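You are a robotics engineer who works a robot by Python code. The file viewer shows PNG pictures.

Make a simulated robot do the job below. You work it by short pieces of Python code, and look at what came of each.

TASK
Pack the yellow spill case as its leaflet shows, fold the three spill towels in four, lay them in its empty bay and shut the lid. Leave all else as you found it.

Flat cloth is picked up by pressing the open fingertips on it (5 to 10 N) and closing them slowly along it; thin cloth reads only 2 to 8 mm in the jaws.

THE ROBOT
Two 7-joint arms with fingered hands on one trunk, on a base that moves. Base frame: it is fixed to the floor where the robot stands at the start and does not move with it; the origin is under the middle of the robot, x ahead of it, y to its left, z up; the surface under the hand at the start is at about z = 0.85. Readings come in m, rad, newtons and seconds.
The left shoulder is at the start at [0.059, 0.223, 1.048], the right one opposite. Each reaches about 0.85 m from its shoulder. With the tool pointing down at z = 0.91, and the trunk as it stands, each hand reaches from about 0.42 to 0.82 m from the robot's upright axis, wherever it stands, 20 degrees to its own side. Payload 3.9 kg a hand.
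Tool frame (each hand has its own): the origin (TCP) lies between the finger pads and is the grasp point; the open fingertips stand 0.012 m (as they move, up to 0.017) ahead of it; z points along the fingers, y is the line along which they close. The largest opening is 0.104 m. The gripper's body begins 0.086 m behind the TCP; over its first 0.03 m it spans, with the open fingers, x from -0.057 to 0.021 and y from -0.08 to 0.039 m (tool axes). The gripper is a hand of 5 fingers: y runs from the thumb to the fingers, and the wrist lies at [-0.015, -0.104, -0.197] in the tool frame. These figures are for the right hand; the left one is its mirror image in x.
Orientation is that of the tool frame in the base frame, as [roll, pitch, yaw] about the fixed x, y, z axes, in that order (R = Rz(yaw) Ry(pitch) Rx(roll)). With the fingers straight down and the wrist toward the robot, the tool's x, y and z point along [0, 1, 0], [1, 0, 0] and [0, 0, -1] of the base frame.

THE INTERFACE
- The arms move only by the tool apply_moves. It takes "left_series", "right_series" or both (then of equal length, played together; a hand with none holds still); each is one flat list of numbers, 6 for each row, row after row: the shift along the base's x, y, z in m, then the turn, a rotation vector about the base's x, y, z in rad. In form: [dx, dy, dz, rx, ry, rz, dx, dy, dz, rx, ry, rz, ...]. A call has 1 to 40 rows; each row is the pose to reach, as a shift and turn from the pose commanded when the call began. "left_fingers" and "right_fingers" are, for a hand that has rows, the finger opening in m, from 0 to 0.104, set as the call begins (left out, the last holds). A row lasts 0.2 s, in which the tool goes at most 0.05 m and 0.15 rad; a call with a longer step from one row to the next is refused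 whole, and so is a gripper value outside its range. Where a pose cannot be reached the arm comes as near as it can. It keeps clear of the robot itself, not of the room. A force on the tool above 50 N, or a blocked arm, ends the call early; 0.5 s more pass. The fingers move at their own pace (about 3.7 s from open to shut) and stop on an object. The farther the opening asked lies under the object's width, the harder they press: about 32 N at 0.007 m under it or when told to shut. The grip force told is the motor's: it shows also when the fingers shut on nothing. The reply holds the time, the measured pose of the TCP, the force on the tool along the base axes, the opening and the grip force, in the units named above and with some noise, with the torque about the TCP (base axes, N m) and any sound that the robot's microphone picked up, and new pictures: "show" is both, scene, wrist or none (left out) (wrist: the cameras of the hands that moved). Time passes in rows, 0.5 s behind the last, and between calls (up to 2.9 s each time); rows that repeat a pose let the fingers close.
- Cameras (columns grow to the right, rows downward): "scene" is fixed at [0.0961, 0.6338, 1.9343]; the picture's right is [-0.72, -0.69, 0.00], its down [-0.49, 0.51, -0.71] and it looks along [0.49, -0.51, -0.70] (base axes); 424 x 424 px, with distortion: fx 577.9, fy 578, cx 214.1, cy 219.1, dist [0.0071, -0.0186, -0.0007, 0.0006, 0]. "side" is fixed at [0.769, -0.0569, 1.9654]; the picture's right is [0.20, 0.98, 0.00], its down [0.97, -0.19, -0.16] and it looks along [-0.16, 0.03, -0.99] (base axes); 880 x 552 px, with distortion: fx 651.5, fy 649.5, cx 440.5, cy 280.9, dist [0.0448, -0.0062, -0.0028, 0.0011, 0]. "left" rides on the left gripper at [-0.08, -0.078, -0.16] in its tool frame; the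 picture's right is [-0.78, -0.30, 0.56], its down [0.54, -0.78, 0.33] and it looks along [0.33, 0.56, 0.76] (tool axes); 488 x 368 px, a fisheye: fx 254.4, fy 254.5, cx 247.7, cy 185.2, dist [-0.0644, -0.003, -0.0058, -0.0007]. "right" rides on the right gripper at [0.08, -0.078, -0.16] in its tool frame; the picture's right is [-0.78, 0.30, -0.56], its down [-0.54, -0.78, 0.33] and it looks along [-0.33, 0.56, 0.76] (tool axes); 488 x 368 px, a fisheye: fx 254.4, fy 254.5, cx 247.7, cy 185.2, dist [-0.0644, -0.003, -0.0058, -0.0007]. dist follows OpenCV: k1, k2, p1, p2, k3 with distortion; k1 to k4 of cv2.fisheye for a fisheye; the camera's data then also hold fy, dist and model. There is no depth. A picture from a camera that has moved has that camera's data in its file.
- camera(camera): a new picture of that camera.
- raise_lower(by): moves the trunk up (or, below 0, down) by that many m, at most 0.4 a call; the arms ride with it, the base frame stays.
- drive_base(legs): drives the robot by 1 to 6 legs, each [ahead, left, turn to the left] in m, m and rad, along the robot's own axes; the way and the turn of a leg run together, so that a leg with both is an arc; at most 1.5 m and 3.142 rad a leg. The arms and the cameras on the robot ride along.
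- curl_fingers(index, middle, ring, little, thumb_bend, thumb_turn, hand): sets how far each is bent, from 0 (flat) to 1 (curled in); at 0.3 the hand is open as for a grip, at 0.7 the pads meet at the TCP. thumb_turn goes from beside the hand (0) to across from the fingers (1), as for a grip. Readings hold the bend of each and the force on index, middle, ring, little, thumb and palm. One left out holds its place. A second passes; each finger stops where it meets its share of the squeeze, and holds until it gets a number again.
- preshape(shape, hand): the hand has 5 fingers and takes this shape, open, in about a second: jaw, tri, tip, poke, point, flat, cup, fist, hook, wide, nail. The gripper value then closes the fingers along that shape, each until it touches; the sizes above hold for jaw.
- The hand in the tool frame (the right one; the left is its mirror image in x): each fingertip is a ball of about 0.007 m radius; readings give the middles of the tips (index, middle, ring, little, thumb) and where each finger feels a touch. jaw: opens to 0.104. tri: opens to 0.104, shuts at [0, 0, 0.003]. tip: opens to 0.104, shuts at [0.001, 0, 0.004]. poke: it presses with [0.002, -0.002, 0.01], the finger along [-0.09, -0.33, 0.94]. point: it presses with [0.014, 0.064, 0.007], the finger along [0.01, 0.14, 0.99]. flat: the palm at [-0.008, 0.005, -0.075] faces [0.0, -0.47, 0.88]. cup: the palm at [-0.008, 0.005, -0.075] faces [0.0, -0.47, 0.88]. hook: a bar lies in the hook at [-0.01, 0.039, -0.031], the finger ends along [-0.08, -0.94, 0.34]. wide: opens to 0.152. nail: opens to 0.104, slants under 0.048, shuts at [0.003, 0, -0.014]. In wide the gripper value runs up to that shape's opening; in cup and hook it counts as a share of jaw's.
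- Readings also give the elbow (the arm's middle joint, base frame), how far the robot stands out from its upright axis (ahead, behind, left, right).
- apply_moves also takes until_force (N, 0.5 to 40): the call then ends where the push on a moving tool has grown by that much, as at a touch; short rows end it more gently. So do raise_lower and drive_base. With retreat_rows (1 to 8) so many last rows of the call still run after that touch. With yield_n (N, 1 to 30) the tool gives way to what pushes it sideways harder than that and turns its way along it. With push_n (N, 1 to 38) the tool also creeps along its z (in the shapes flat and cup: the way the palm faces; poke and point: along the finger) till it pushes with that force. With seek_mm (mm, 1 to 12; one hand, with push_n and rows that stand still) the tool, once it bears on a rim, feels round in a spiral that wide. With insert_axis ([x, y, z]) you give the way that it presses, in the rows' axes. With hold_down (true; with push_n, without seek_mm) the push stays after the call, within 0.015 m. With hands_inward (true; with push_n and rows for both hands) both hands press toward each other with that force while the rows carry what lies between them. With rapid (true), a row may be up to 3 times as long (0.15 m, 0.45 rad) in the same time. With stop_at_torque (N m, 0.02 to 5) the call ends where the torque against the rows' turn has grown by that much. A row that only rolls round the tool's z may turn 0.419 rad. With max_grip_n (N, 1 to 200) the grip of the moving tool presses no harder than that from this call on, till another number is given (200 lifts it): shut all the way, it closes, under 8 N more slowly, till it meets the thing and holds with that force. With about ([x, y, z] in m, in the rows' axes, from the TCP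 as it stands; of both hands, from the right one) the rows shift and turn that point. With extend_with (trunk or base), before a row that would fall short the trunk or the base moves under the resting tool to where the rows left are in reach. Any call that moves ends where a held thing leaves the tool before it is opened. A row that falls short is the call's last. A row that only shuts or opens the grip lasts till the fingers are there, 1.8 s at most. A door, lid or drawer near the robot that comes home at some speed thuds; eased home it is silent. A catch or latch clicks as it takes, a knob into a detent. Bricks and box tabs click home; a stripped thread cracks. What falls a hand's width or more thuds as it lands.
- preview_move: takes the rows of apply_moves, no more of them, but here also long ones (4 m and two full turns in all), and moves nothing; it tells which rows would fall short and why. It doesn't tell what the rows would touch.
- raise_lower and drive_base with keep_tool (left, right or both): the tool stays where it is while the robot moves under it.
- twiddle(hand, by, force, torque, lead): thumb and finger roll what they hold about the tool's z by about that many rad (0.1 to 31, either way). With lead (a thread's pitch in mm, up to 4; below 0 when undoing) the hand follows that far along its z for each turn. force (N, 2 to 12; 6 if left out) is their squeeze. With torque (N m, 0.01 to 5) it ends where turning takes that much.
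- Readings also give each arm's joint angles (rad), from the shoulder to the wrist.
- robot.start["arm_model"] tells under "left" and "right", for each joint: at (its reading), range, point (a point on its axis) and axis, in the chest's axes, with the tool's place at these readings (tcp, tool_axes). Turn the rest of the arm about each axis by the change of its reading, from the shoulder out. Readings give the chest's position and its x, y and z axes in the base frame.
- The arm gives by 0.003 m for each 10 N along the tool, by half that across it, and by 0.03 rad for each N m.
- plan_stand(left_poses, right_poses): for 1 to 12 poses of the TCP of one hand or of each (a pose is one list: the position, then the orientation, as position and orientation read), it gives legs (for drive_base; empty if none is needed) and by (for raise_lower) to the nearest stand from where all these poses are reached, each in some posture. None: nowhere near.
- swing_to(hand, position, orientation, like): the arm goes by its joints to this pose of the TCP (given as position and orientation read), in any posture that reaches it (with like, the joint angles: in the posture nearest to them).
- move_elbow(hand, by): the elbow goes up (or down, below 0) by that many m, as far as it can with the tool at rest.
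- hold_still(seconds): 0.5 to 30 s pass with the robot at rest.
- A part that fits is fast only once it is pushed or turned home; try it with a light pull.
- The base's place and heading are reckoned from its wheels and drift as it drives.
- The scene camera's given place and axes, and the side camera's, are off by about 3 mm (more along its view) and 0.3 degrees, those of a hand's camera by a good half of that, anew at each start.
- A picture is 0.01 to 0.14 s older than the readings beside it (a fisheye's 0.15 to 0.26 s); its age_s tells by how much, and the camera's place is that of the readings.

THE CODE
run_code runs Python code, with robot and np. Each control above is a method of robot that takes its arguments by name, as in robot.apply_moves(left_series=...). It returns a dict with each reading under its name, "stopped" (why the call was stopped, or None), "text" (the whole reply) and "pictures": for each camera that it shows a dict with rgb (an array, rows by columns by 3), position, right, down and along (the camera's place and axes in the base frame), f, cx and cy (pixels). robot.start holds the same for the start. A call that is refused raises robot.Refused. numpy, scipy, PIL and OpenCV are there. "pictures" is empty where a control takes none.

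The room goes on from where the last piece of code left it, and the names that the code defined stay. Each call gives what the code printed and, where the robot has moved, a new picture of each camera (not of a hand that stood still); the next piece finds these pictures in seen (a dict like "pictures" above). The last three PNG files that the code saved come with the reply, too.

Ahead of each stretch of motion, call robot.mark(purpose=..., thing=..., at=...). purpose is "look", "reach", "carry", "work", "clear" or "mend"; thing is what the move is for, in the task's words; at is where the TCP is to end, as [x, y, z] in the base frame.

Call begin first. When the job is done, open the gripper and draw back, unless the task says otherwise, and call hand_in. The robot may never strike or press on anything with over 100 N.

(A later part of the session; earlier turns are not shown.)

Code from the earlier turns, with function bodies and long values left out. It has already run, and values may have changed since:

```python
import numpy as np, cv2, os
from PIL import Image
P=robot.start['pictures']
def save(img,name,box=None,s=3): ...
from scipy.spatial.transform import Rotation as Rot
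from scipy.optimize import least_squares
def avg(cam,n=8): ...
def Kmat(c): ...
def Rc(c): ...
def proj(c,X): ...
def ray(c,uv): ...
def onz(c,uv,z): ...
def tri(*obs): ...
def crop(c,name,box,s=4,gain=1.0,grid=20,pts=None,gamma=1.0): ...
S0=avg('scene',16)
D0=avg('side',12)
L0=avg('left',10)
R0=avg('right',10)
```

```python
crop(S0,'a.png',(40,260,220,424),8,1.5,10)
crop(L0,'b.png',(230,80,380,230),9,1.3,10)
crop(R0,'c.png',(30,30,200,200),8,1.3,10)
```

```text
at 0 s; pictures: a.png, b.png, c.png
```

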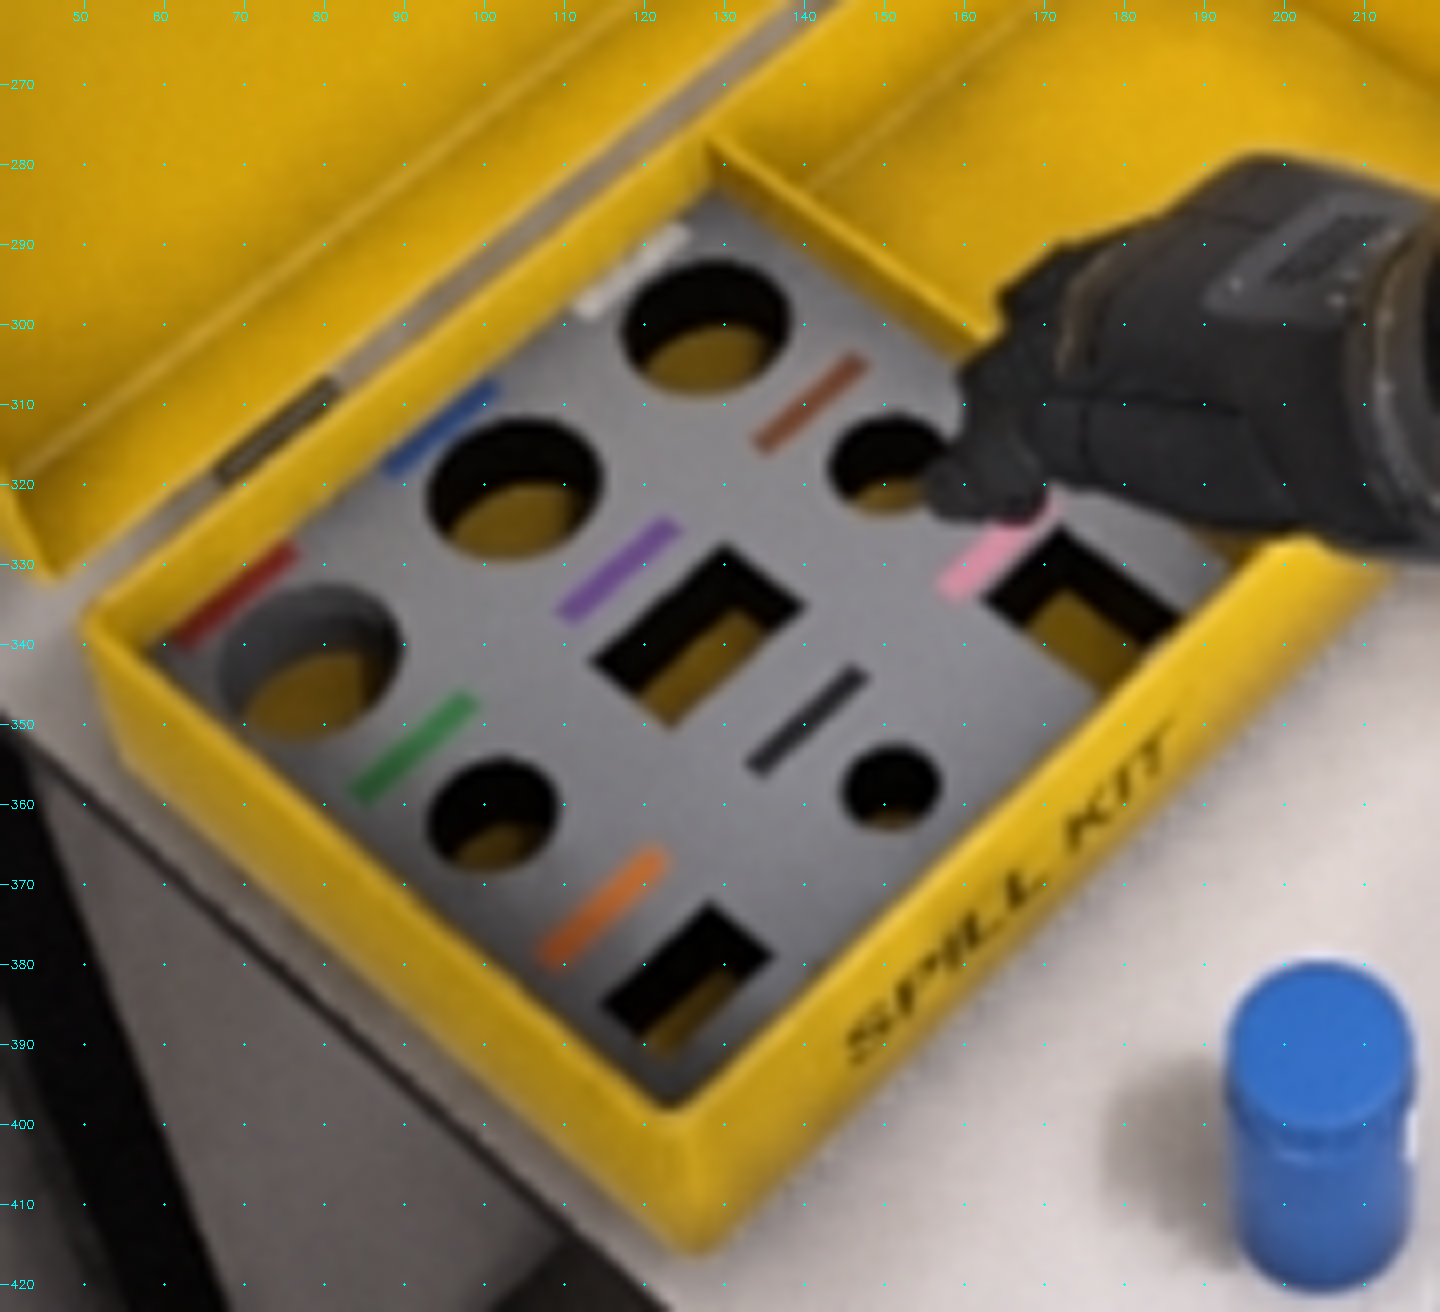

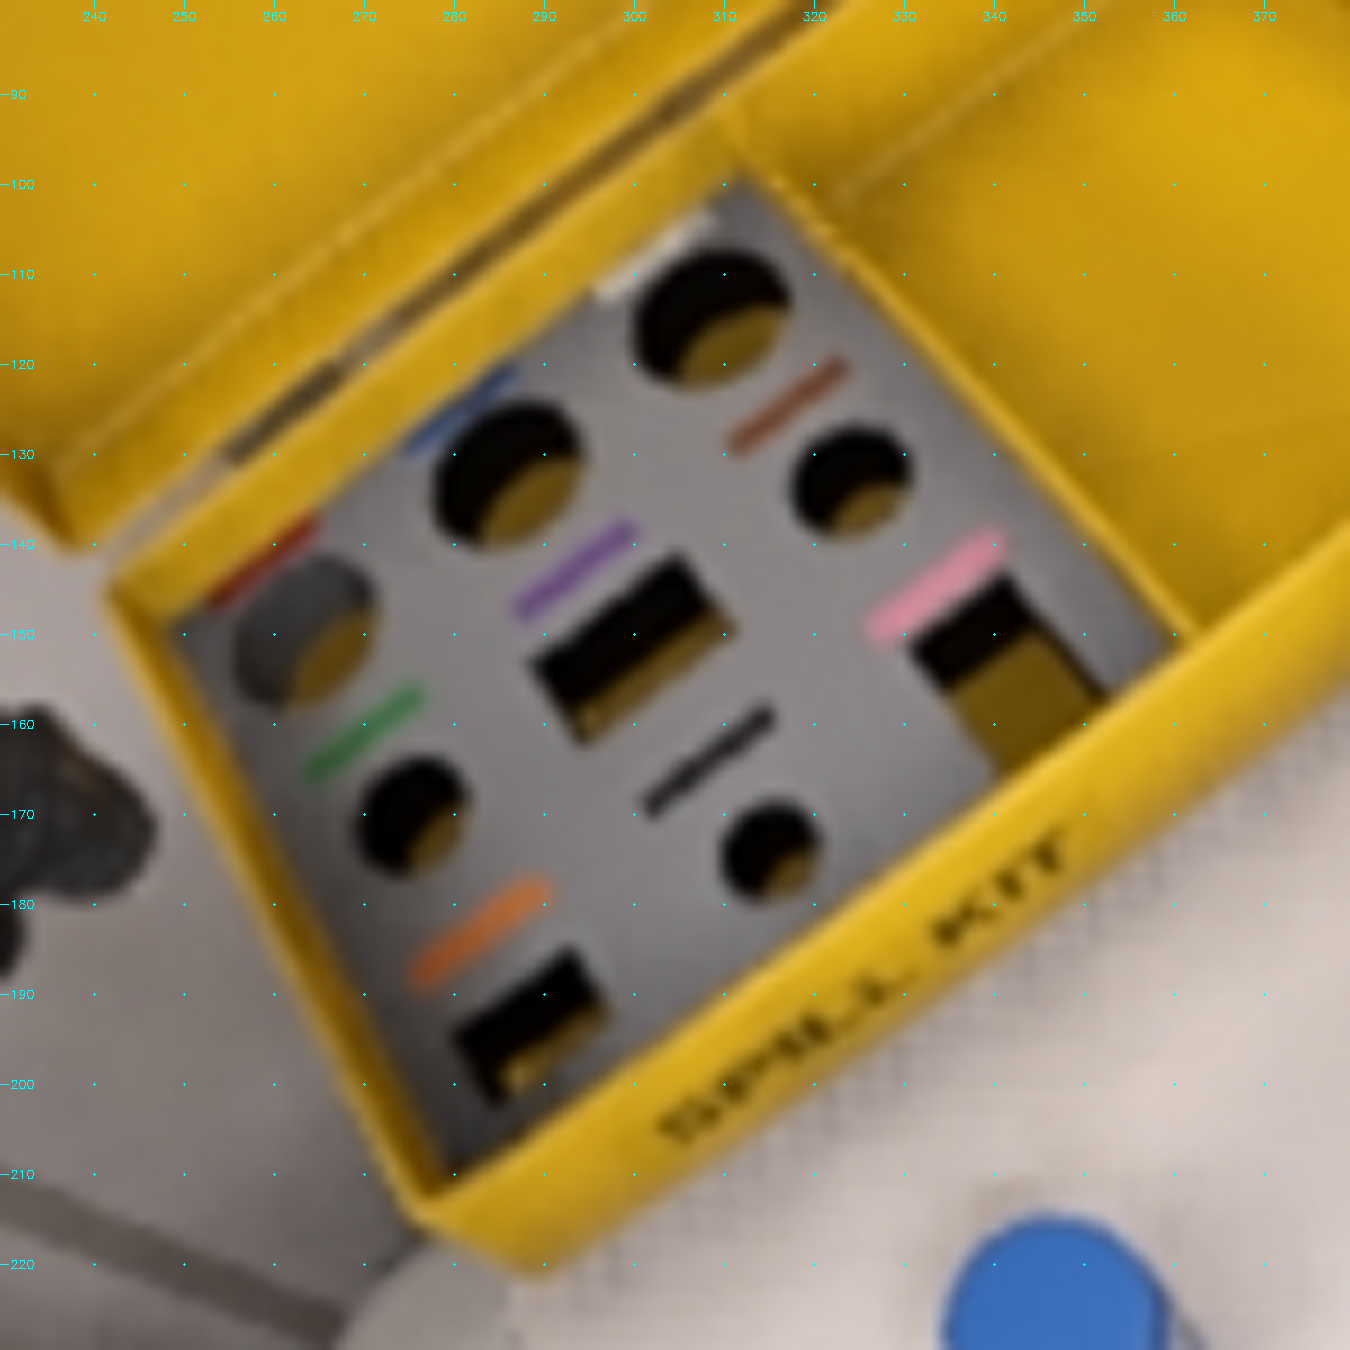

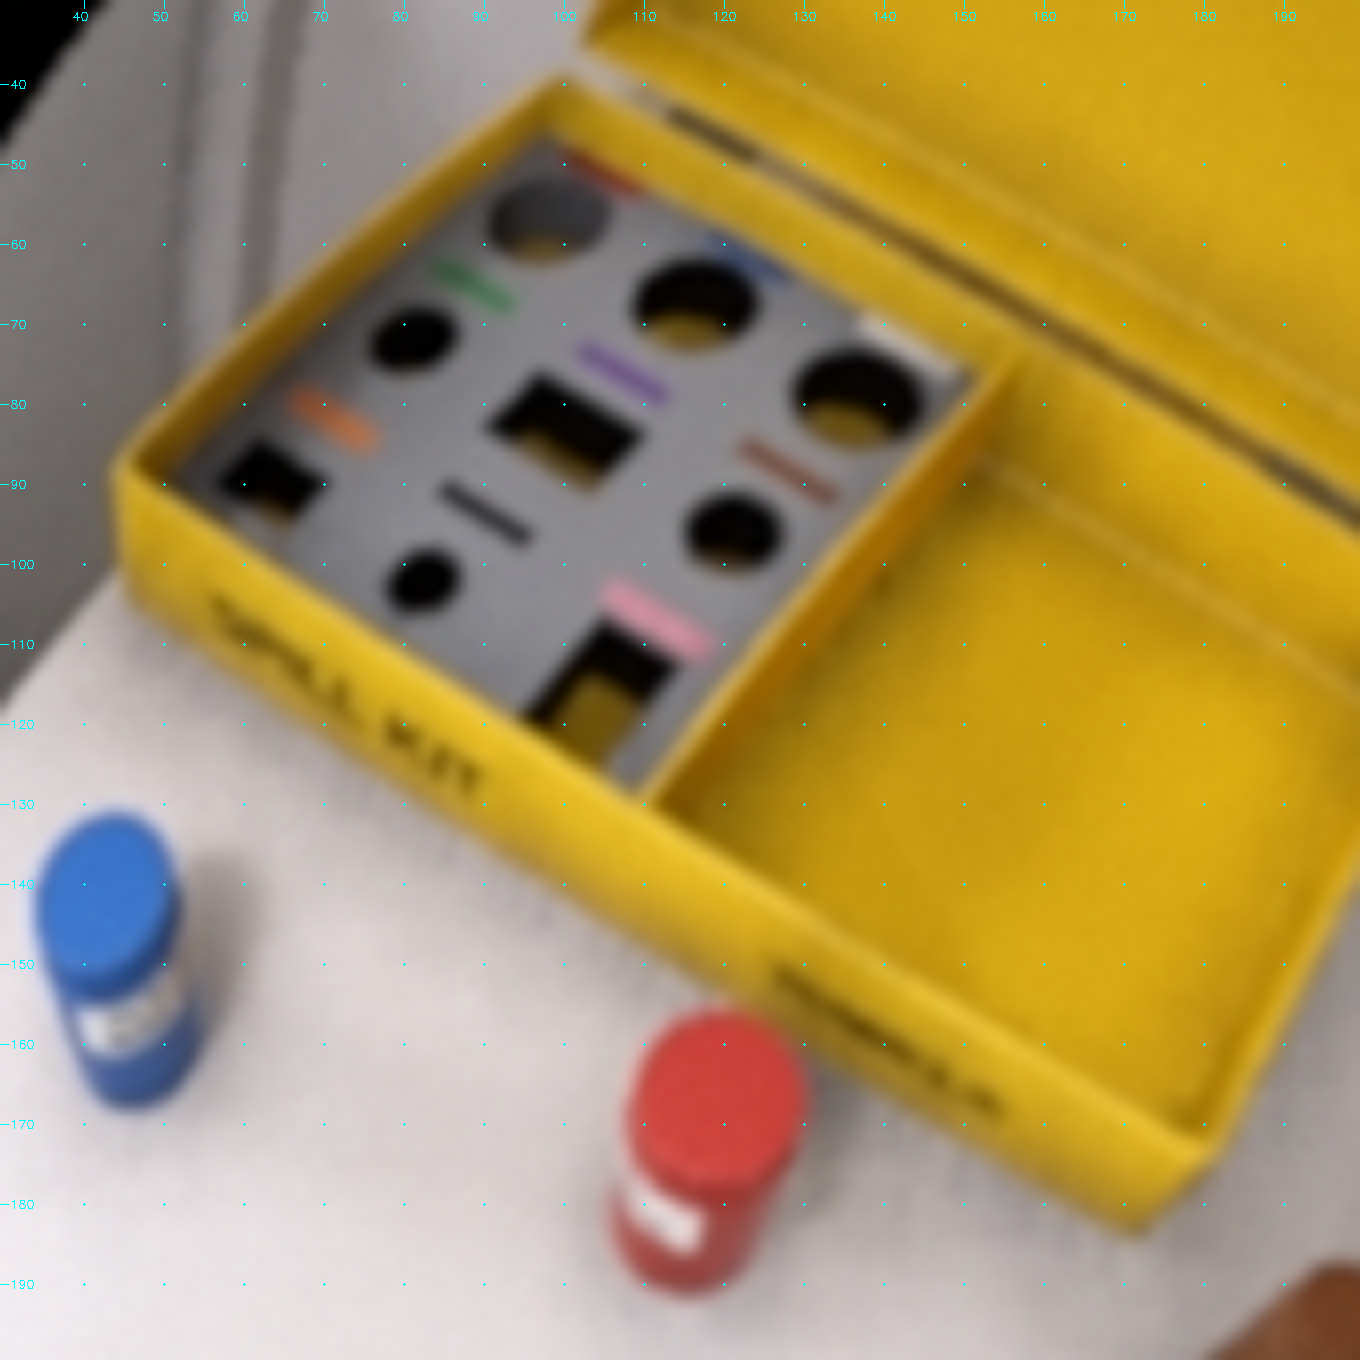

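```python
def cv(x0,y0,s): return lambda X,Y:(x0+X/s-0.5,y0+Y/s-0.5)
d=cv(530,220,7); d2=cv(340,160,5); d3=cv(130,220,7); d4=cv(0,0,2)
s_=cv(40,260,8); l=cv(230,80,9); r_=cv(30,30,8); s3=cv(0,0,3); l4=cv(160,0,4); r3=cv(0,0,3)
OBS={
'pw':{'D':d(438,1031),'S':s_(705,326),'L':l(710,318),'R':r_(857,397)},
'pb':{'D':d(735,952),'S':s_(514,489),'L':l(507,475),'R':r_(695,304)},
'pr':{'D':d(1032,874),'S':s_(311,662),'L':l(305,631),'R':r_(548,219)},
'pbr':{'D':d(350,733),'S':s_(891,465),'L':l(850,482),'R':r_(733,533)},
'pg':{'D':d(935,582),'S':s_(492,815),'L':l(412,817),'R':r_(413,340)},
'pk':{'D':d(553,369),'S':s_(891,789),'L':l(771,852),'R':r_(423,581)},
'pp0':{'D':d(520,619),'S':s_(806,606),'L':l(738,629),'R':r_(592,495)},
'pp1':{'D':d(726,564),'S':s_(669,730),'L':l(582,748),'R':r_(481,428)},
'pp2':{'D':d(768,697),'S':s_(587,661),'L':l(527,664),'R':r_(540,370)},
'pp3':{'D':d(561,752),'S':s_(724,541),'L':l(679,548),'R':r_(649,434)},
'pi2':{'D':d(357,521),'S':s_(980,599),'L':l(907,648)},
'pi3':{'D':d(224,556),'S':s_(1060,523),'L':l(1004,572)},
'po0':{'D':d(748,266),'S':s_(777,956),'L':l(609,1017)},
'po2':{'D':d(936,321),'S':s_(598,1005),'L':l(449,1038)},
'po3':{'D':d(779,363),'S':s_(709,898),'L':l(572,944)},
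'tw0':{'D':d2(65,245),'S':s3(1031,930),'R':r3(543,836)},
'tw1':{'D':d3(501,232),'S':s3(1186,727),'R':r3(833,922)},
'tw2':{'D':d4(498,905),'S':s3(843,555),'L':l4(1120,126)},
'tabFL':{'D':d4(1256,253),'L':l4(666,1231)},
'tabFR':{'D':d3(112,188),'R':r3(892,975)},
'blue':{'D':d2(1248,112),'S':s_(1320,1043),'L':l4(749,909),'R':r_(106,897)},
'red':{'D':d2(768,373),'L':l4(984,604),'R':r_(717,1098)},
'green':{'D':d2(407,134),'S':s3(935,963),'L':l4(1237,663),'R':r3(411,732)},
'white':{'D':d2(197,302),'S':s3(954,859),'L':l4(1269,509),'R':r3(553,732)},
'brown':{'D':d2(305,611),'L':l4(1128,381),'R':r3(595,583)},
'black':{'D':d2(359,1117),'S':s3(683,690),'L':l4(960,221),'R':r3(686,435)},
'leafTL':{'S':s3(437,418),'R':r3(841,132)},
'leafTR':{'S':s3(762,205),'R':r3(1137,407)},
}
CAM0={'D':D0,'S':S0,'L':L0,'R':R0}
def adj(c,p):
    q=dict(c); Rm=Rot.from_rotvec(p[3:]).as_matrix()
    q['position']=np.array(c['position'])+p[:3]
    for k in('right','down','along'): q[k]=Rm@np.array(c[k])
    return q
def bundle(OBS,CAM0,sig):
    names=list(OBS); cams=list(CAM0)
    X0=np.array([tri(*[(CAM0[k],uv) for k,uv in OBS[n].items()])[0] for n in names])
    def f(x):
        cp=x[:6*len(cams)].reshape(-1,6); X=x[6*len(cams):].reshape(-1,3); res=[]
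        for i,k in enumerate(cams):
            c=adj(CAM0[k],cp[i]); idx=[j for j,n in enumerate(names) if k in OBS[n]]
            res.append(((proj(c,X[idx])-np.array([OBS[names[j]][k] for j in idx]))/0.3).ravel())
            res.append(cp[i,:3]/sig[k][0]); res.append(cp[i,3:]/sig[k][1])
        return np.concatenate(res)
    s=least_squares(f,np.r_[np.zeros(6*len(cams)),X0.ravel()],loss='soft_l1',x_scale=0.001)
    cp=s.x[:6*len(cams)].reshape(-1,6); X=s.x[6*len(cams):].reshape(-1,3)
    return dict(zip(cams,cp)),dict(zip(names,X)),dict(zip(names,X0))
sig={'D':(0.003,0.004),'S':(0.003,0.004),'L':(0.0017,0.003),'R':(0.0017,0.003)}
CP,X,X0=bundle(OBS,CAM0,sig)
np.set_printoptions(precision=4,suppress=True,linewidth=160)
for k in CP: print(k,CP[k])
CA={k:adj(CAM0[k],CP[k]) for k in CP}
for n in X: print(n,X[n],X0[n],[ (k,(proj(CA[k],X[n])[0]-OBS[n][k]).round(1).tolist()) for k in OBS[n]])
crop(S0,'a.png',(290,0,424,260),5,1.5,10)
crop(D0,'b.png',(0,0,200,552),3,1.5,20)
crop(R0,'c.png',(340,100,488,260),7,1.5,10)
```

```text
D [-0.0005 -0.0003  0.0004  0.0032  0.001   0.0034]
S [-0.0012  0.0001 -0.0014 -0.002   0.0021  0.0018]
L [ 0.0012  0.0003 -0.0022 -0.0001 -0.0008 -0.0024]
R [-0.0005 -0.0002  0.0056  0.0013  0.0005 -0.0004]
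pw [0.7814 0.195  0.894 ] [0.7846 0.1944 0.8898] [('D', [0.1, 0.0]), ('S', [0.2, 0.1]), ('L', [-0.1, -0.1]), ('R', [0.1, 0.1])]
pb [0.7767 0.2666 0.8939] [0.78   0.2663 0.8894] [('D', [0.0, 0.0]), ('S', [0.1, 0.0]), ('L', [0.0, 0.0]), ('R', [0.0, -0.1])]
pr [0.772  0.3382 0.8944] [0.7754 0.3382 0.8899] [('D', [-0.0, -0.0]), ('S', [-0.1, -0.2]), ('L', [0.1, 0.2]), ('R', [-0.0, 0.0])]
pbr [0.7094 0.1906 0.8941] [0.7121 0.1898 0.8899] [('D', [-0.1, -0.0]), ('S', [-0.2, -0.1]), ('L', [-0.0, -0.1]), ('R', [-0.1, 0.1])]
pg [0.7009 0.3337 0.8938] [0.7038 0.3338 0.8892] [('D', [0.1, -0.0]), ('S', [0.1, 0.1]), ('L', [0.0, -0.2]), ('R', [0.0, 0.1])]
pk [0.6337 0.2576 0.8938] [0.6362 0.2572 0.8895] [('D', [-0.0, -0.0]), ('S', [-0.0, -0.1]), ('L', [-0.2, -0.0]), ('R', [-0.0, 0.3])]
pp0 [0.691  0.236  0.8946] [0.6939 0.2356 0.8902] [('D', [0.2, 0.1]), ('S', [0.2, -0.2]), ('L', [-0.0, 0.1]), ('R', [-0.1, 0.2])]
pp1 [0.6876 0.286  0.8948] [0.6907 0.2856 0.89  ] [('D', [-0.1, 0.2]), ('S', [0.1, -0.1]), ('L', [-0.1, 0.2]), ('R', [-0.4, -0.1])]
pp2 [0.7198 0.288  0.894 ] [0.7228 0.2877 0.8893] [('D', [-0.4, -0.0]), ('S', [-0.1, 0.1]), ('L', [-0.1, 0.1]), ('R', [0.0, -0.3])]
pp3 [0.7232 0.2381 0.8936] [0.7259 0.2376 0.8894] [('D', [-0.1, -0.1]), ('S', [-0.1, -0.0]), ('L', [-0.2, 0.1]), ('R', [0.3, 0.1])]
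pi2 [0.6601 0.2031 0.8935] [0.663  0.2023 0.8905] [('D', [-0.5, -0.1]), ('S', [-0.2, 0.1]), ('L', [-0.3, -0.1])]
pi3 [0.6625 0.1713 0.893 ] [0.6654 0.1704 0.89  ] [('D', [0.0, -0.0]), ('S', [-0.1, 0.2]), ('L', [0.1, -0.2])]
po0 [0.6184 0.3092 0.8939] [0.6213 0.3094 0.8916] [('D', [0.3, 0.0]), ('S', [-0.0, -0.1]), ('L', [1.0, 0.1])]
po2 [0.6397 0.3492 0.8938] [0.6426 0.3493 0.8907] [('D', [-0.0, -0.1]), ('S', [-0.1, 0.1]), ('L', [0.1, -0.3])]
po3 [0.6427 0.3106 0.8938] [0.6456 0.3106 0.8908] [('D', [0.2, -0.0]), ('S', [0.1, 0.1]), ('L', [0.2, -0.2])]
tw0 [ 0.4322 -0.1454  0.8576] [ 0.4336 -0.146   0.8556] [('D', [-0.0, -0.0]), ('S', [-0.4, -0.1]), ('R', [-0.1, 0.3])]
tw1 [ 0.4611 -0.4148  0.8579] [ 0.4623 -0.4163  0.8546] [('D', [-0.0, 0.0]), ('S', [-0.1, -0.7]), ('R', [-0.7, 0.5])]
tw2 [ 0.8091 -0.3835  0.8568] [ 0.8117 -0.3856  0.8551] [('D', [0.2, 0.1]), ('S', [0.2, 0.1]), ('L', [0.4, -0.2])]
tabFL [0.3739 0.366  0.8479] [0.3721 0.3705 0.8318] [('D', [0.1, -0.0]), ('L', [0.2, -0.0])]
tabFR [ 0.4325 -0.5058  0.8587] [ 0.4323 -0.509   0.853 ] [('D', [-0.0, -0.0]), ('R', [-0.0, -0.0])]
blue [0.4866 0.2483 0.9366] [0.4885 0.2476 0.9319] [('D', [-0.2, 0.1]), ('S', [0.3, 0.1]), ('L', [-0.5, -0.2]), ('R', [-0.5, -0.0])]
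red [0.5423 0.0773 0.9372] [0.5432 0.0761 0.9327] [('D', [0.2, 0.0]), ('L', [0.1, -0.1]), ('R', [-0.0, 0.1])]
green [ 0.4395 -0.0224  0.9322] [ 0.4407 -0.0233  0.9305] [('D', [0.1, 0.2]), ('S', [0.4, -0.1]), ('L', [0.4, 0.5]), ('R', [0.0, -0.4])]
white [ 0.4834 -0.1004  0.9384] [ 0.4843 -0.1012  0.9373] [('D', [-0.1, -0.2]), ('S', [-0.1, 0.2]), ('L', [-0.1, -0.0]), ('R', [0.1, -0.1])]
brown [ 0.5898 -0.0846  0.9347] [ 0.5905 -0.0861  0.9322] [('D', [-0.0, -0.1]), ('L', [-0.0, 0.4]), ('R', [0.3, -0.2])]
black [ 0.751  -0.0979  0.9262] [ 0.7527 -0.0996  0.9236] [('D', [-0.2, -0.1]), ('S', [0.1, 0.3]), ('L', [-0.5, 0.3]), ('R', [0.6, -0.3])]
leafTL [ 0.9648 -0.0414  1.1182] [ 0.9703 -0.0432  1.1135] [('S', [-0.0, 0.2]), ('R', [0.2, -0.0])]
leafTR [ 0.9889 -0.4525  1.1238] [ 0.997  -0.4596  1.1177] [('S', [0.1, -0.2]), ('R', [-0.3, -0.1])]
at 0 s; pictures: a.png, b.png, c.png
```

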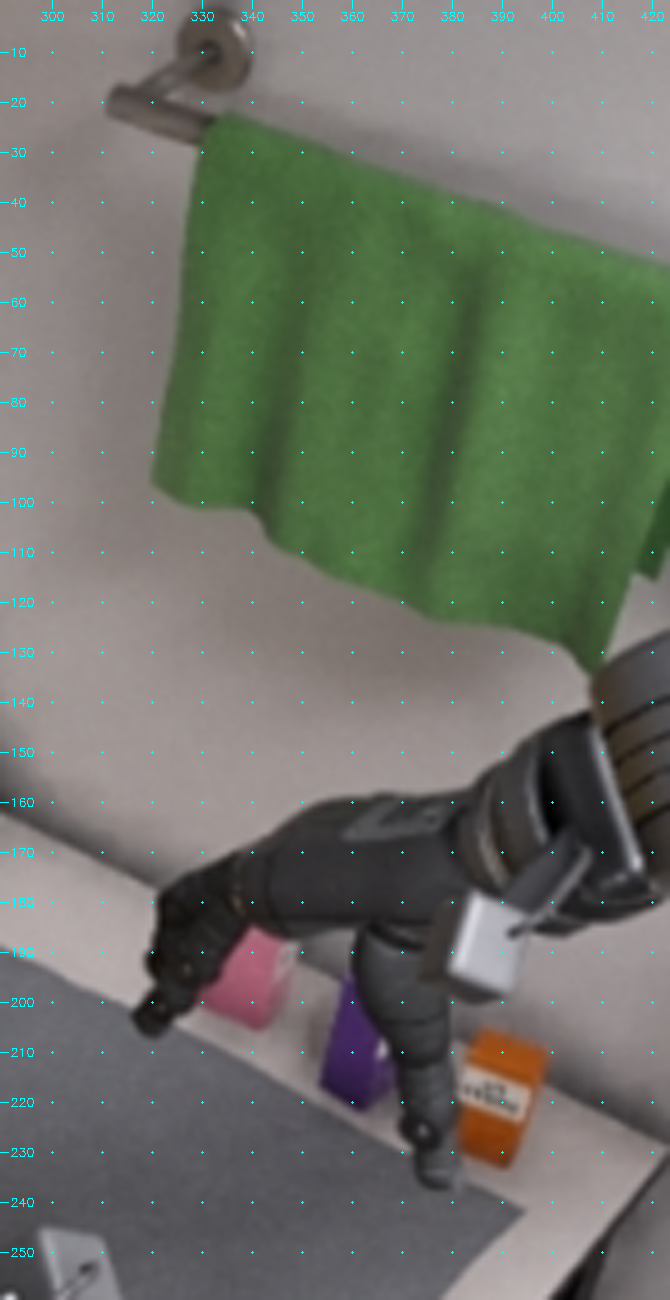

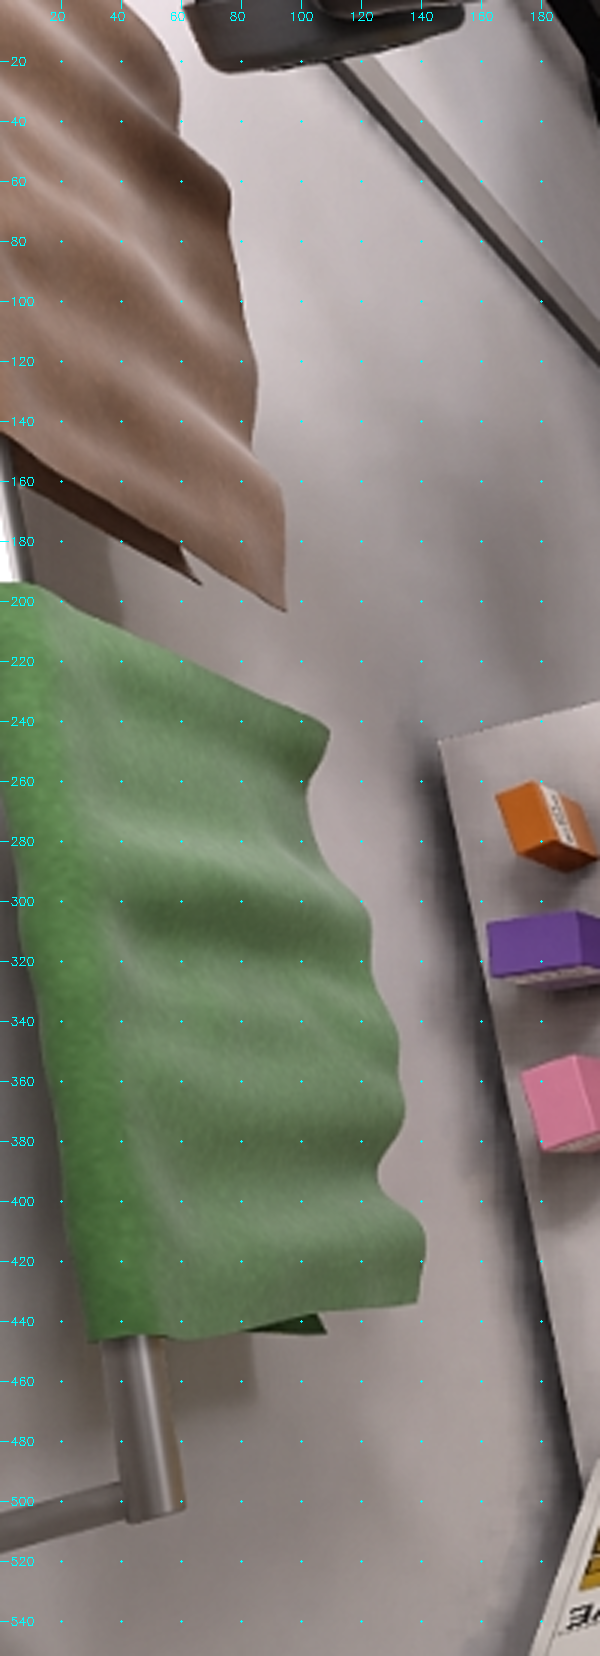

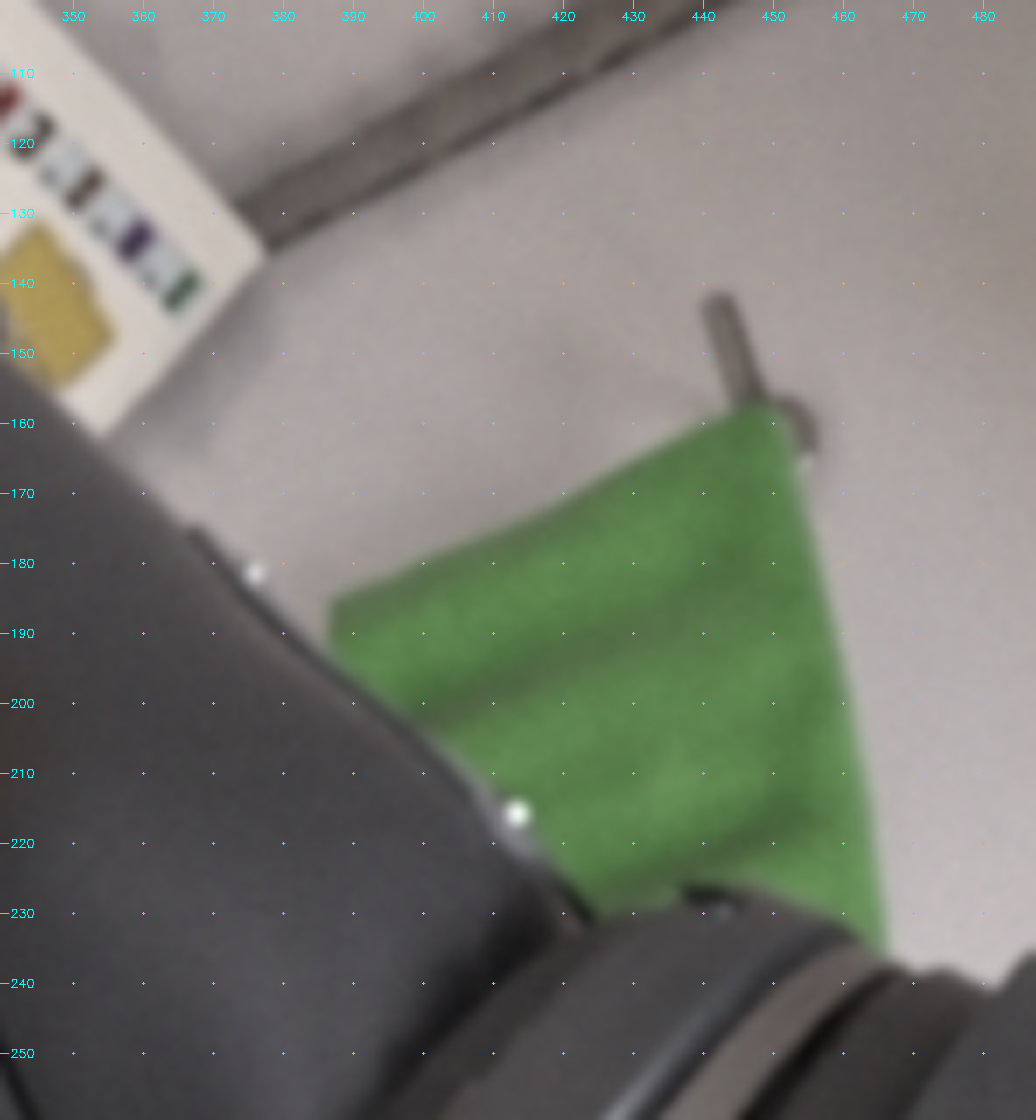

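```python
D,S,L,R=CA['D'],CA['S'],CA['L'],CA['R']
s5=cv(290,0,5); d5=cv(0,0,3); r7=cv(340,100,7)
print('rail end',tri((D,d5(160,1516)),(S,s5(112,100)),(R,r7(717,297))))
print('green far top',tri((D,d5(130,1337)),(S,s5(222,116))))
print('green far bottom front',tri((D,d5(417,1302)),(S,s5(152,483)),(R,r7(330,603))))
print('green near bottom front',tri((D,d5(330,730)),(S,s5(597,675))))
for z in (1.25,1.28,1.30,1.33): print(z,'rail pts',onz(D,d5(160,1516),z),onz(D,d5(10,585),z),onz(D,d5(-10,440),z))
for z in (1.1,1.13,1.15): print(z,'brown',onz(D,d5(287,611),z),onz(D,d5(202,585),z),onz(D,d5(180,85),z),'green back',onz(D,d5(327,1333),z))
# boxes
print('orange top', tri((D,d3(334,281)),(S,s5(527,1056))), tri((D,d3(390,418)),(S,s5(470,1047))))
for n,pts,bot in (('orange',[(245,316),(334,281),(390,418),(298,455)],[(440,330),(490,463),(413,497)]),('purple',[(225,612),(436,584),(446,711),(238,742)],[(554,625),(566,742)]),('pink',[(303,965),(429,920),(480,1101),(354,1147)],[(535,938),(582,1105)])):
    B=np.array([onz(D,d3(*p),0.856) for p in bot]); print(n,'bottom',B)
    for z in (0.92,0.925,0.93,0.935):
        T=np.array([onz(D,d3(*p),z) for p in pts]); print(z,T[1:3,:2].ravel(),T.mean(0),np.linalg.norm(T-np.roll(T,1,0),axis=1))
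# case
print('rim FL',tri((D,d(975,78)),(S,s_(672,1120)),(L,l(422,1212)),(R,r_(124,467))))
print('rim BL',tri((D,d(1285,988)),(S,s_(90,618)),(L,l(112,592)),(R,r_(565,80))))
print('rim FR',tri((D,d2(475,668)),(L,l4(1043,411)),(R,r_(1206,1152))))
print('rim BR',tri((D,d4(940,850)),(L,l4(803,222)),(S,s3(548,697))))
print('div F',tri((D,d(84,325)),(L,l(1199,640)),(R,r_(648,800))))
print('div B',tri((D,d(346,1218)),(S,s_(708,143))))
print('lid TL',tri((D,d4(1610,780)),(L,l4(67,350)),(S,s3(32,765))))
print('lid TR',tri((D,d4(970,945)),(R,r3(818,125)),(S,s3(487,455))))
print('handle L',tri((D,d4(1392,892)),(L,l4(232,120)),(S,s3(193,587))))
print('handle R',tri((D,d4(1235,930)),(L,l4(362,17)),(S,s3(300,512))))
print('handle L foot',tri((D,d4(1381,879)),(L,l4(255,149)),(S,s3(198,613))))
print('handle R foot',tri((D,d4(1224,920)),(L,l4(397,45)),(S,s3(312,540))))
print('leaflet BL',onz(D,d4(893,838),0.856),'BR',onz(D,d4(400,971),0.856))
print('table', [onz(D,p,0.856) for p in (d4(1256,253),d3(112,188),d4(1486,952))])
print('towel',[onz(D,p,0.858) for p in (d2(65,245),d3(501,232),d4(498,905),d2(334,1217))])
print('wall/floor',[onz(D,d4(*p),0.0) for p in ((480,440),(400,60),(1404,434))])
crop(D0,'a.png',(420,340,840,530),3,1.4,20)
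```

```text
rail end (array([ 0.8031, -0.4228,  1.3335]), [0.0009, 0.001, 0.0014])
green far top (array([ 0.7467, -0.4243,  1.3428]), [0.0021, 0.0021])
green far bottom front (array([ 0.7503, -0.4219,  1.1551]), [0.0007, 0.0003, 0.0005])
green near bottom front (array([ 0.5104, -0.4276,  1.1593]), [0.0008, 0.0008])
1.25 rail pts [ 0.8075 -0.4722  1.25  ] [ 0.4633 -0.4932  1.25  ] [ 0.4055 -0.4949  1.25  ]
1.28 rail pts [ 0.8059 -0.4548  1.28  ] [ 0.4761 -0.4749  1.28  ] [ 0.4207 -0.4765  1.28  ]
1.3 rail pts [ 0.8048 -0.4432  1.3   ] [ 0.4846 -0.4627  1.3   ] [ 0.4309 -0.4643  1.3   ]
1.33 rail pts [ 0.8031 -0.4258  1.33  ] [ 0.4974 -0.4444  1.33  ] [ 0.4461 -0.4459  1.33  ]
1.1 brown [ 0.4336 -0.4663  1.1   ] [ 0.4146 -0.5019  1.1   ] [ 0.1711 -0.4841  1.1   ] green back [ 0.7549 -0.4845  1.1   ]
1.13 brown [ 0.4452 -0.4522  1.13  ] [ 0.4269 -0.4865  1.13  ] [ 0.1918 -0.4693  1.13  ] green back [ 0.7554 -0.4697  1.13  ]
1.15 brown [ 0.4529 -0.4427  1.15  ] [ 0.435  -0.4762  1.15  ] [ 0.2056 -0.4594  1.15  ] green back [ 0.7557 -0.4598  1.15  ]
orange top (array([ 0.4882, -0.4266,  0.9393]), [0.0004, 0.0004]) (array([ 0.518, -0.424,  0.927]), [0.0011, 0.0011])
orange bottom [[ 0.4822 -0.4333  0.856 ]
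 [ 0.5175 -0.4258  0.856 ]
 [ 0.5223 -0.4452  0.856 ]]
0.92 [ 0.4826 -0.4339  0.5172 -0.4255] [ 0.5022 -0.4404  0.92  ] [0.0356 0.0215 0.0355 0.0222]
0.925 [ 0.484  -0.4321  0.5184 -0.4238] [ 0.5034 -0.4386  0.925 ] [0.0354 0.0214 0.0353 0.0221]
0.93 [ 0.4854 -0.4303  0.5196 -0.422 ] [ 0.5047 -0.4367  0.93  ] [0.0353 0.0213 0.0352 0.022 ]
0.935 [ 0.4867 -0.4285  0.5208 -0.4203] [ 0.506  -0.4349  0.935 ] [0.0351 0.0212 0.035  0.0219]
purple bottom [[ 0.5602 -0.4161  0.856 ]
 [ 0.5892 -0.4171  0.856 ]]
0.92 [ 0.5577 -0.4204  0.5873 -0.422 ] [ 0.5713 -0.4449  0.92  ] [0.0304 0.0478 0.0296 0.047 ]
0.925 [ 0.5587 -0.4186  0.5881 -0.4203] [ 0.5723 -0.443   0.925 ] [0.0302 0.0476 0.0295 0.0467]
0.93 [ 0.5597 -0.4169  0.589  -0.4185] [ 0.5732 -0.4412  0.93  ] [0.0301 0.0473 0.0294 0.0465]
0.935 [ 0.5607 -0.4152  0.5899 -0.4168] [ 0.5742 -0.4393  0.935 ] [0.0299 0.0471 0.0292 0.0463]
pink bottom [[ 0.6349 -0.4308  0.856 ]
 [ 0.6767 -0.4252  0.856 ]]
0.92 [ 0.634  -0.432   0.6767 -0.4262] [ 0.6577 -0.4435  0.92  ] [0.0432 0.0293 0.0431 0.0292]
0.925 [ 0.6346 -0.4302  0.6771 -0.4244] [ 0.6582 -0.4417  0.925 ] [0.043  0.0292 0.0429 0.0291]
0.93 [ 0.6353 -0.4285  0.6776 -0.4226] [ 0.6587 -0.4398  0.93  ] [0.0428 0.0291 0.0427 0.0289]
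0.935 [ 0.6359 -0.4267  0.678  -0.4209] [ 0.6593 -0.438   0.935 ] [0.0426 0.0289 0.0425 0.0288]
rim FL (array([0.5892, 0.363 , 0.9204]), [0.0011, 0.0006, 0.0014, 0.0009])
rim BL (array([0.8083, 0.3771, 0.9174]), [0.0017, 0.0005, 0.0011, 0.0022])
rim FR (array([ 0.6161, -0.0344,  0.9176]), [0.0002, 0.0004, 0.0005])
rim BR (array([ 0.8313, -0.0214,  0.9178]), [0.0015, 0.0006, 0.001])
div F (array([0.6056, 0.1455, 0.9176]), [0.0006, 0.0016, 0.0017])
div B (array([0.8186, 0.1604, 0.913 ]), [0.0003, 0.0003])
lid TL (array([0.8543, 0.3818, 1.1425]), [0.0026, 0.0023, 0.0014])
lid TR (array([ 0.8782, -0.0186,  1.145 ]), [0.0032, 0.0023, 0.0025])
handle L (array([0.8915, 0.2298, 1.1668]), [0.0011, 0.0015, 0.0014])
handle R (array([0.8965, 0.1354, 1.17  ]), [0.0036, 0.0024, 0.0014])
handle L foot (array([0.8867, 0.2324, 1.1465]), [0.0012, 0.0003, 0.0011])
handle R foot (array([0.8924, 0.1332, 1.1455]), [0.0006, 0.0003, 0.0007])
leaflet BL [ 0.819  -0.0545  0.856 ] BR [ 0.8451 -0.4689  0.856 ]
table [array([0.3767, 0.3628, 0.856 ]), array([ 0.4317, -0.5068,  0.856 ]), array([0.9994, 0.4015, 0.856 ])]
towel [array([ 0.4324, -0.1452,  0.858 ]), array([ 0.4611, -0.4147,  0.858 ]), array([ 0.8089, -0.3833,  0.858 ]), array([ 0.781 , -0.1146,  0.858 ])]
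wall/floor [array([ 0.1411, -0.5617,  0.    ]), array([-0.5057, -0.5929,  0.    ]), array([0.4061, 0.8401, 0.    ])]
at 0 s; pictures: a.png
```

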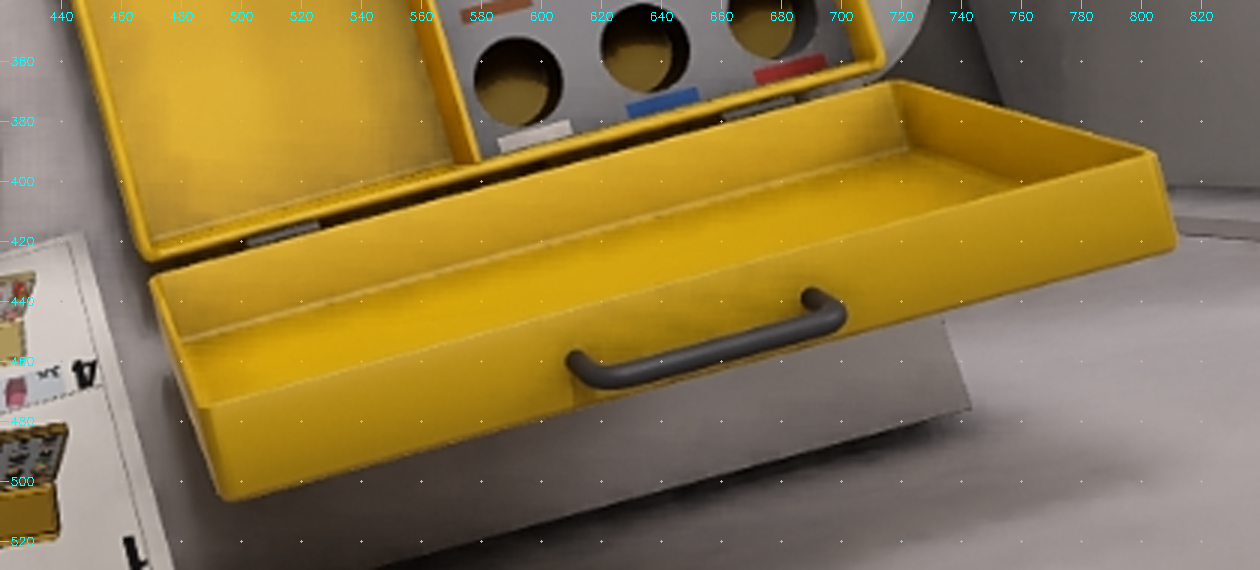

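```python
ST=dict(robot.start)
def Rtool(yaw_deg,tiltx=0,tilty=0):
    # fingers down, tool y pointing to yaw; tiltx about tool x, tilty about tool y (deg)
    R0=np.array([[0,1,0],[1,0,0],[0,0,-1.]]).T
    return Rot.from_euler('z',yaw_deg,degrees=True).as_matrix()@R0@Rot.from_euler('y',tilty,degrees=True).as_matrix()@Rot.from_euler('x',tiltx,degrees=True).as_matrix()
def rpy(Rm): return Rot.from_matrix(Rm).as_euler('xyz')
def cur(h): return np.array(ST[h+'_position']),Rot.from_euler('xyz',ST[h+'_orientation']).as_matrix()
def rel(h,p,Rm):
    p0,R0=cur(h); return list(np.array(p)-p0)+list(Rot.from_matrix(Rm@R0.T).as_rotvec())
def prev(h,poses):
    rows=sum([rel(h,p,Rm) for p,Rm in poses],[])
    r=robot.preview_move(**{h+'_series':[float(x) for x in rows]}); return r
r=prev('left',[([0.483,-0.10,1.05],Rtool(-30)),([0.483,-0.10,0.925],Rtool(-30)),([0.6,0.1,1.05],Rtool(0)),([0.781,0.195,0.99],Rtool(3)),([0.781,0.195,0.93],Rtool(3))])
print(r.keys()); print(r['text'])
r=prev('right',[([0.573,-0.3,1.05],Rtool(-60)),([0.573,-0.44,0.92],Rtool(-90)),([0.6,0.0,1.05],Rtool(0)),([0.705,0.262,0.93],Rtool(90))]); print(r['text'])
def P6(p,Rm): return [float(x) for x in list(p)+list(rpy(Rm))]
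print(robot.plan_stand(left_poses=[P6([0.483,-0.10,0.925],Rtool(-30)),P6([0.781,0.195,0.99],Rtool(3)),P6([0.772,0.338,0.99],Rtool(3)),P6([0.44,-0.022,0.92],Rtool(-30)),P6([0.751,-0.098,0.92],Rtool(-30)),P6([0.487,0.248,0.92],Rtool(0))]))
print(robot.plan_stand(right_poses=[P6([0.573,-0.44,0.92],Rtool(-3)),P6([0.705,0.262,0.98],Rtool(3)),P6([0.506,-0.435,0.92],Rtool(-76)),P6([0.63,0.33,0.98],Rtool(3))]))
```

```text
dict_keys(['stopped', 'text', 'left hand would fall short', 'left fingertips at the last pose, as now bent (base frame)', 'pictures'])
left hand would fall short: row 1, 2 (row 1: the arm would meet the other arm; short by 0.032 m and 0.035 rad; another posture of the arm reaches the last pose; with extend_with the robot looks for a place from which the rows are in reach)
left fingertips at the last pose, as now bent (base frame): [[0.838, 0.191, 0.928], [0.838, 0.208, 0.928], [0.838, 0.225, 0.932], [0.834, 0.24, 0.951], [0.721, 0.191, 0.929]]
right hand would fall short: row 4 (row 4: joint 2 at its end (1 is at the shoulder); short by 0.128 m and 0.663 rad; no clear posture reaches the last pose from here; it does with the base 0.141 m ahead and 0.141 to the left; with extend_with the robot looks for a place from which the rows are in reach)
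right fingertips at the last pose, as now bent (base frame): [[0.698, 0.319, 0.928], [0.715, 0.32, 0.927], [0.732, 0.32, 0.931], [0.747, 0.318, 0.95], [0.704, 0.202, 0.929]]
{'stopped': None, 'text': 'legs: [[0.075, 0.0, 0.0], [0.0, 0.0, -0.262]]\nby: -0.1', 'legs': [[0.075, 0.0, 0.0], [0.0, 0.0, -0.262]], 'by': -0.1, 'pictures': {}}
{'stopped': None, 'text': 'legs: [[0.15, 0.15, 0.0], [0.0, 0.0, 0.262]]\nby: 0.0', 'legs': [[0.15, 0.15, 0.0], [0.0, 0.0, 0.262]], 'by': 0.0, 'pictures': {}}
at 0 s; pictures: scene, side
```

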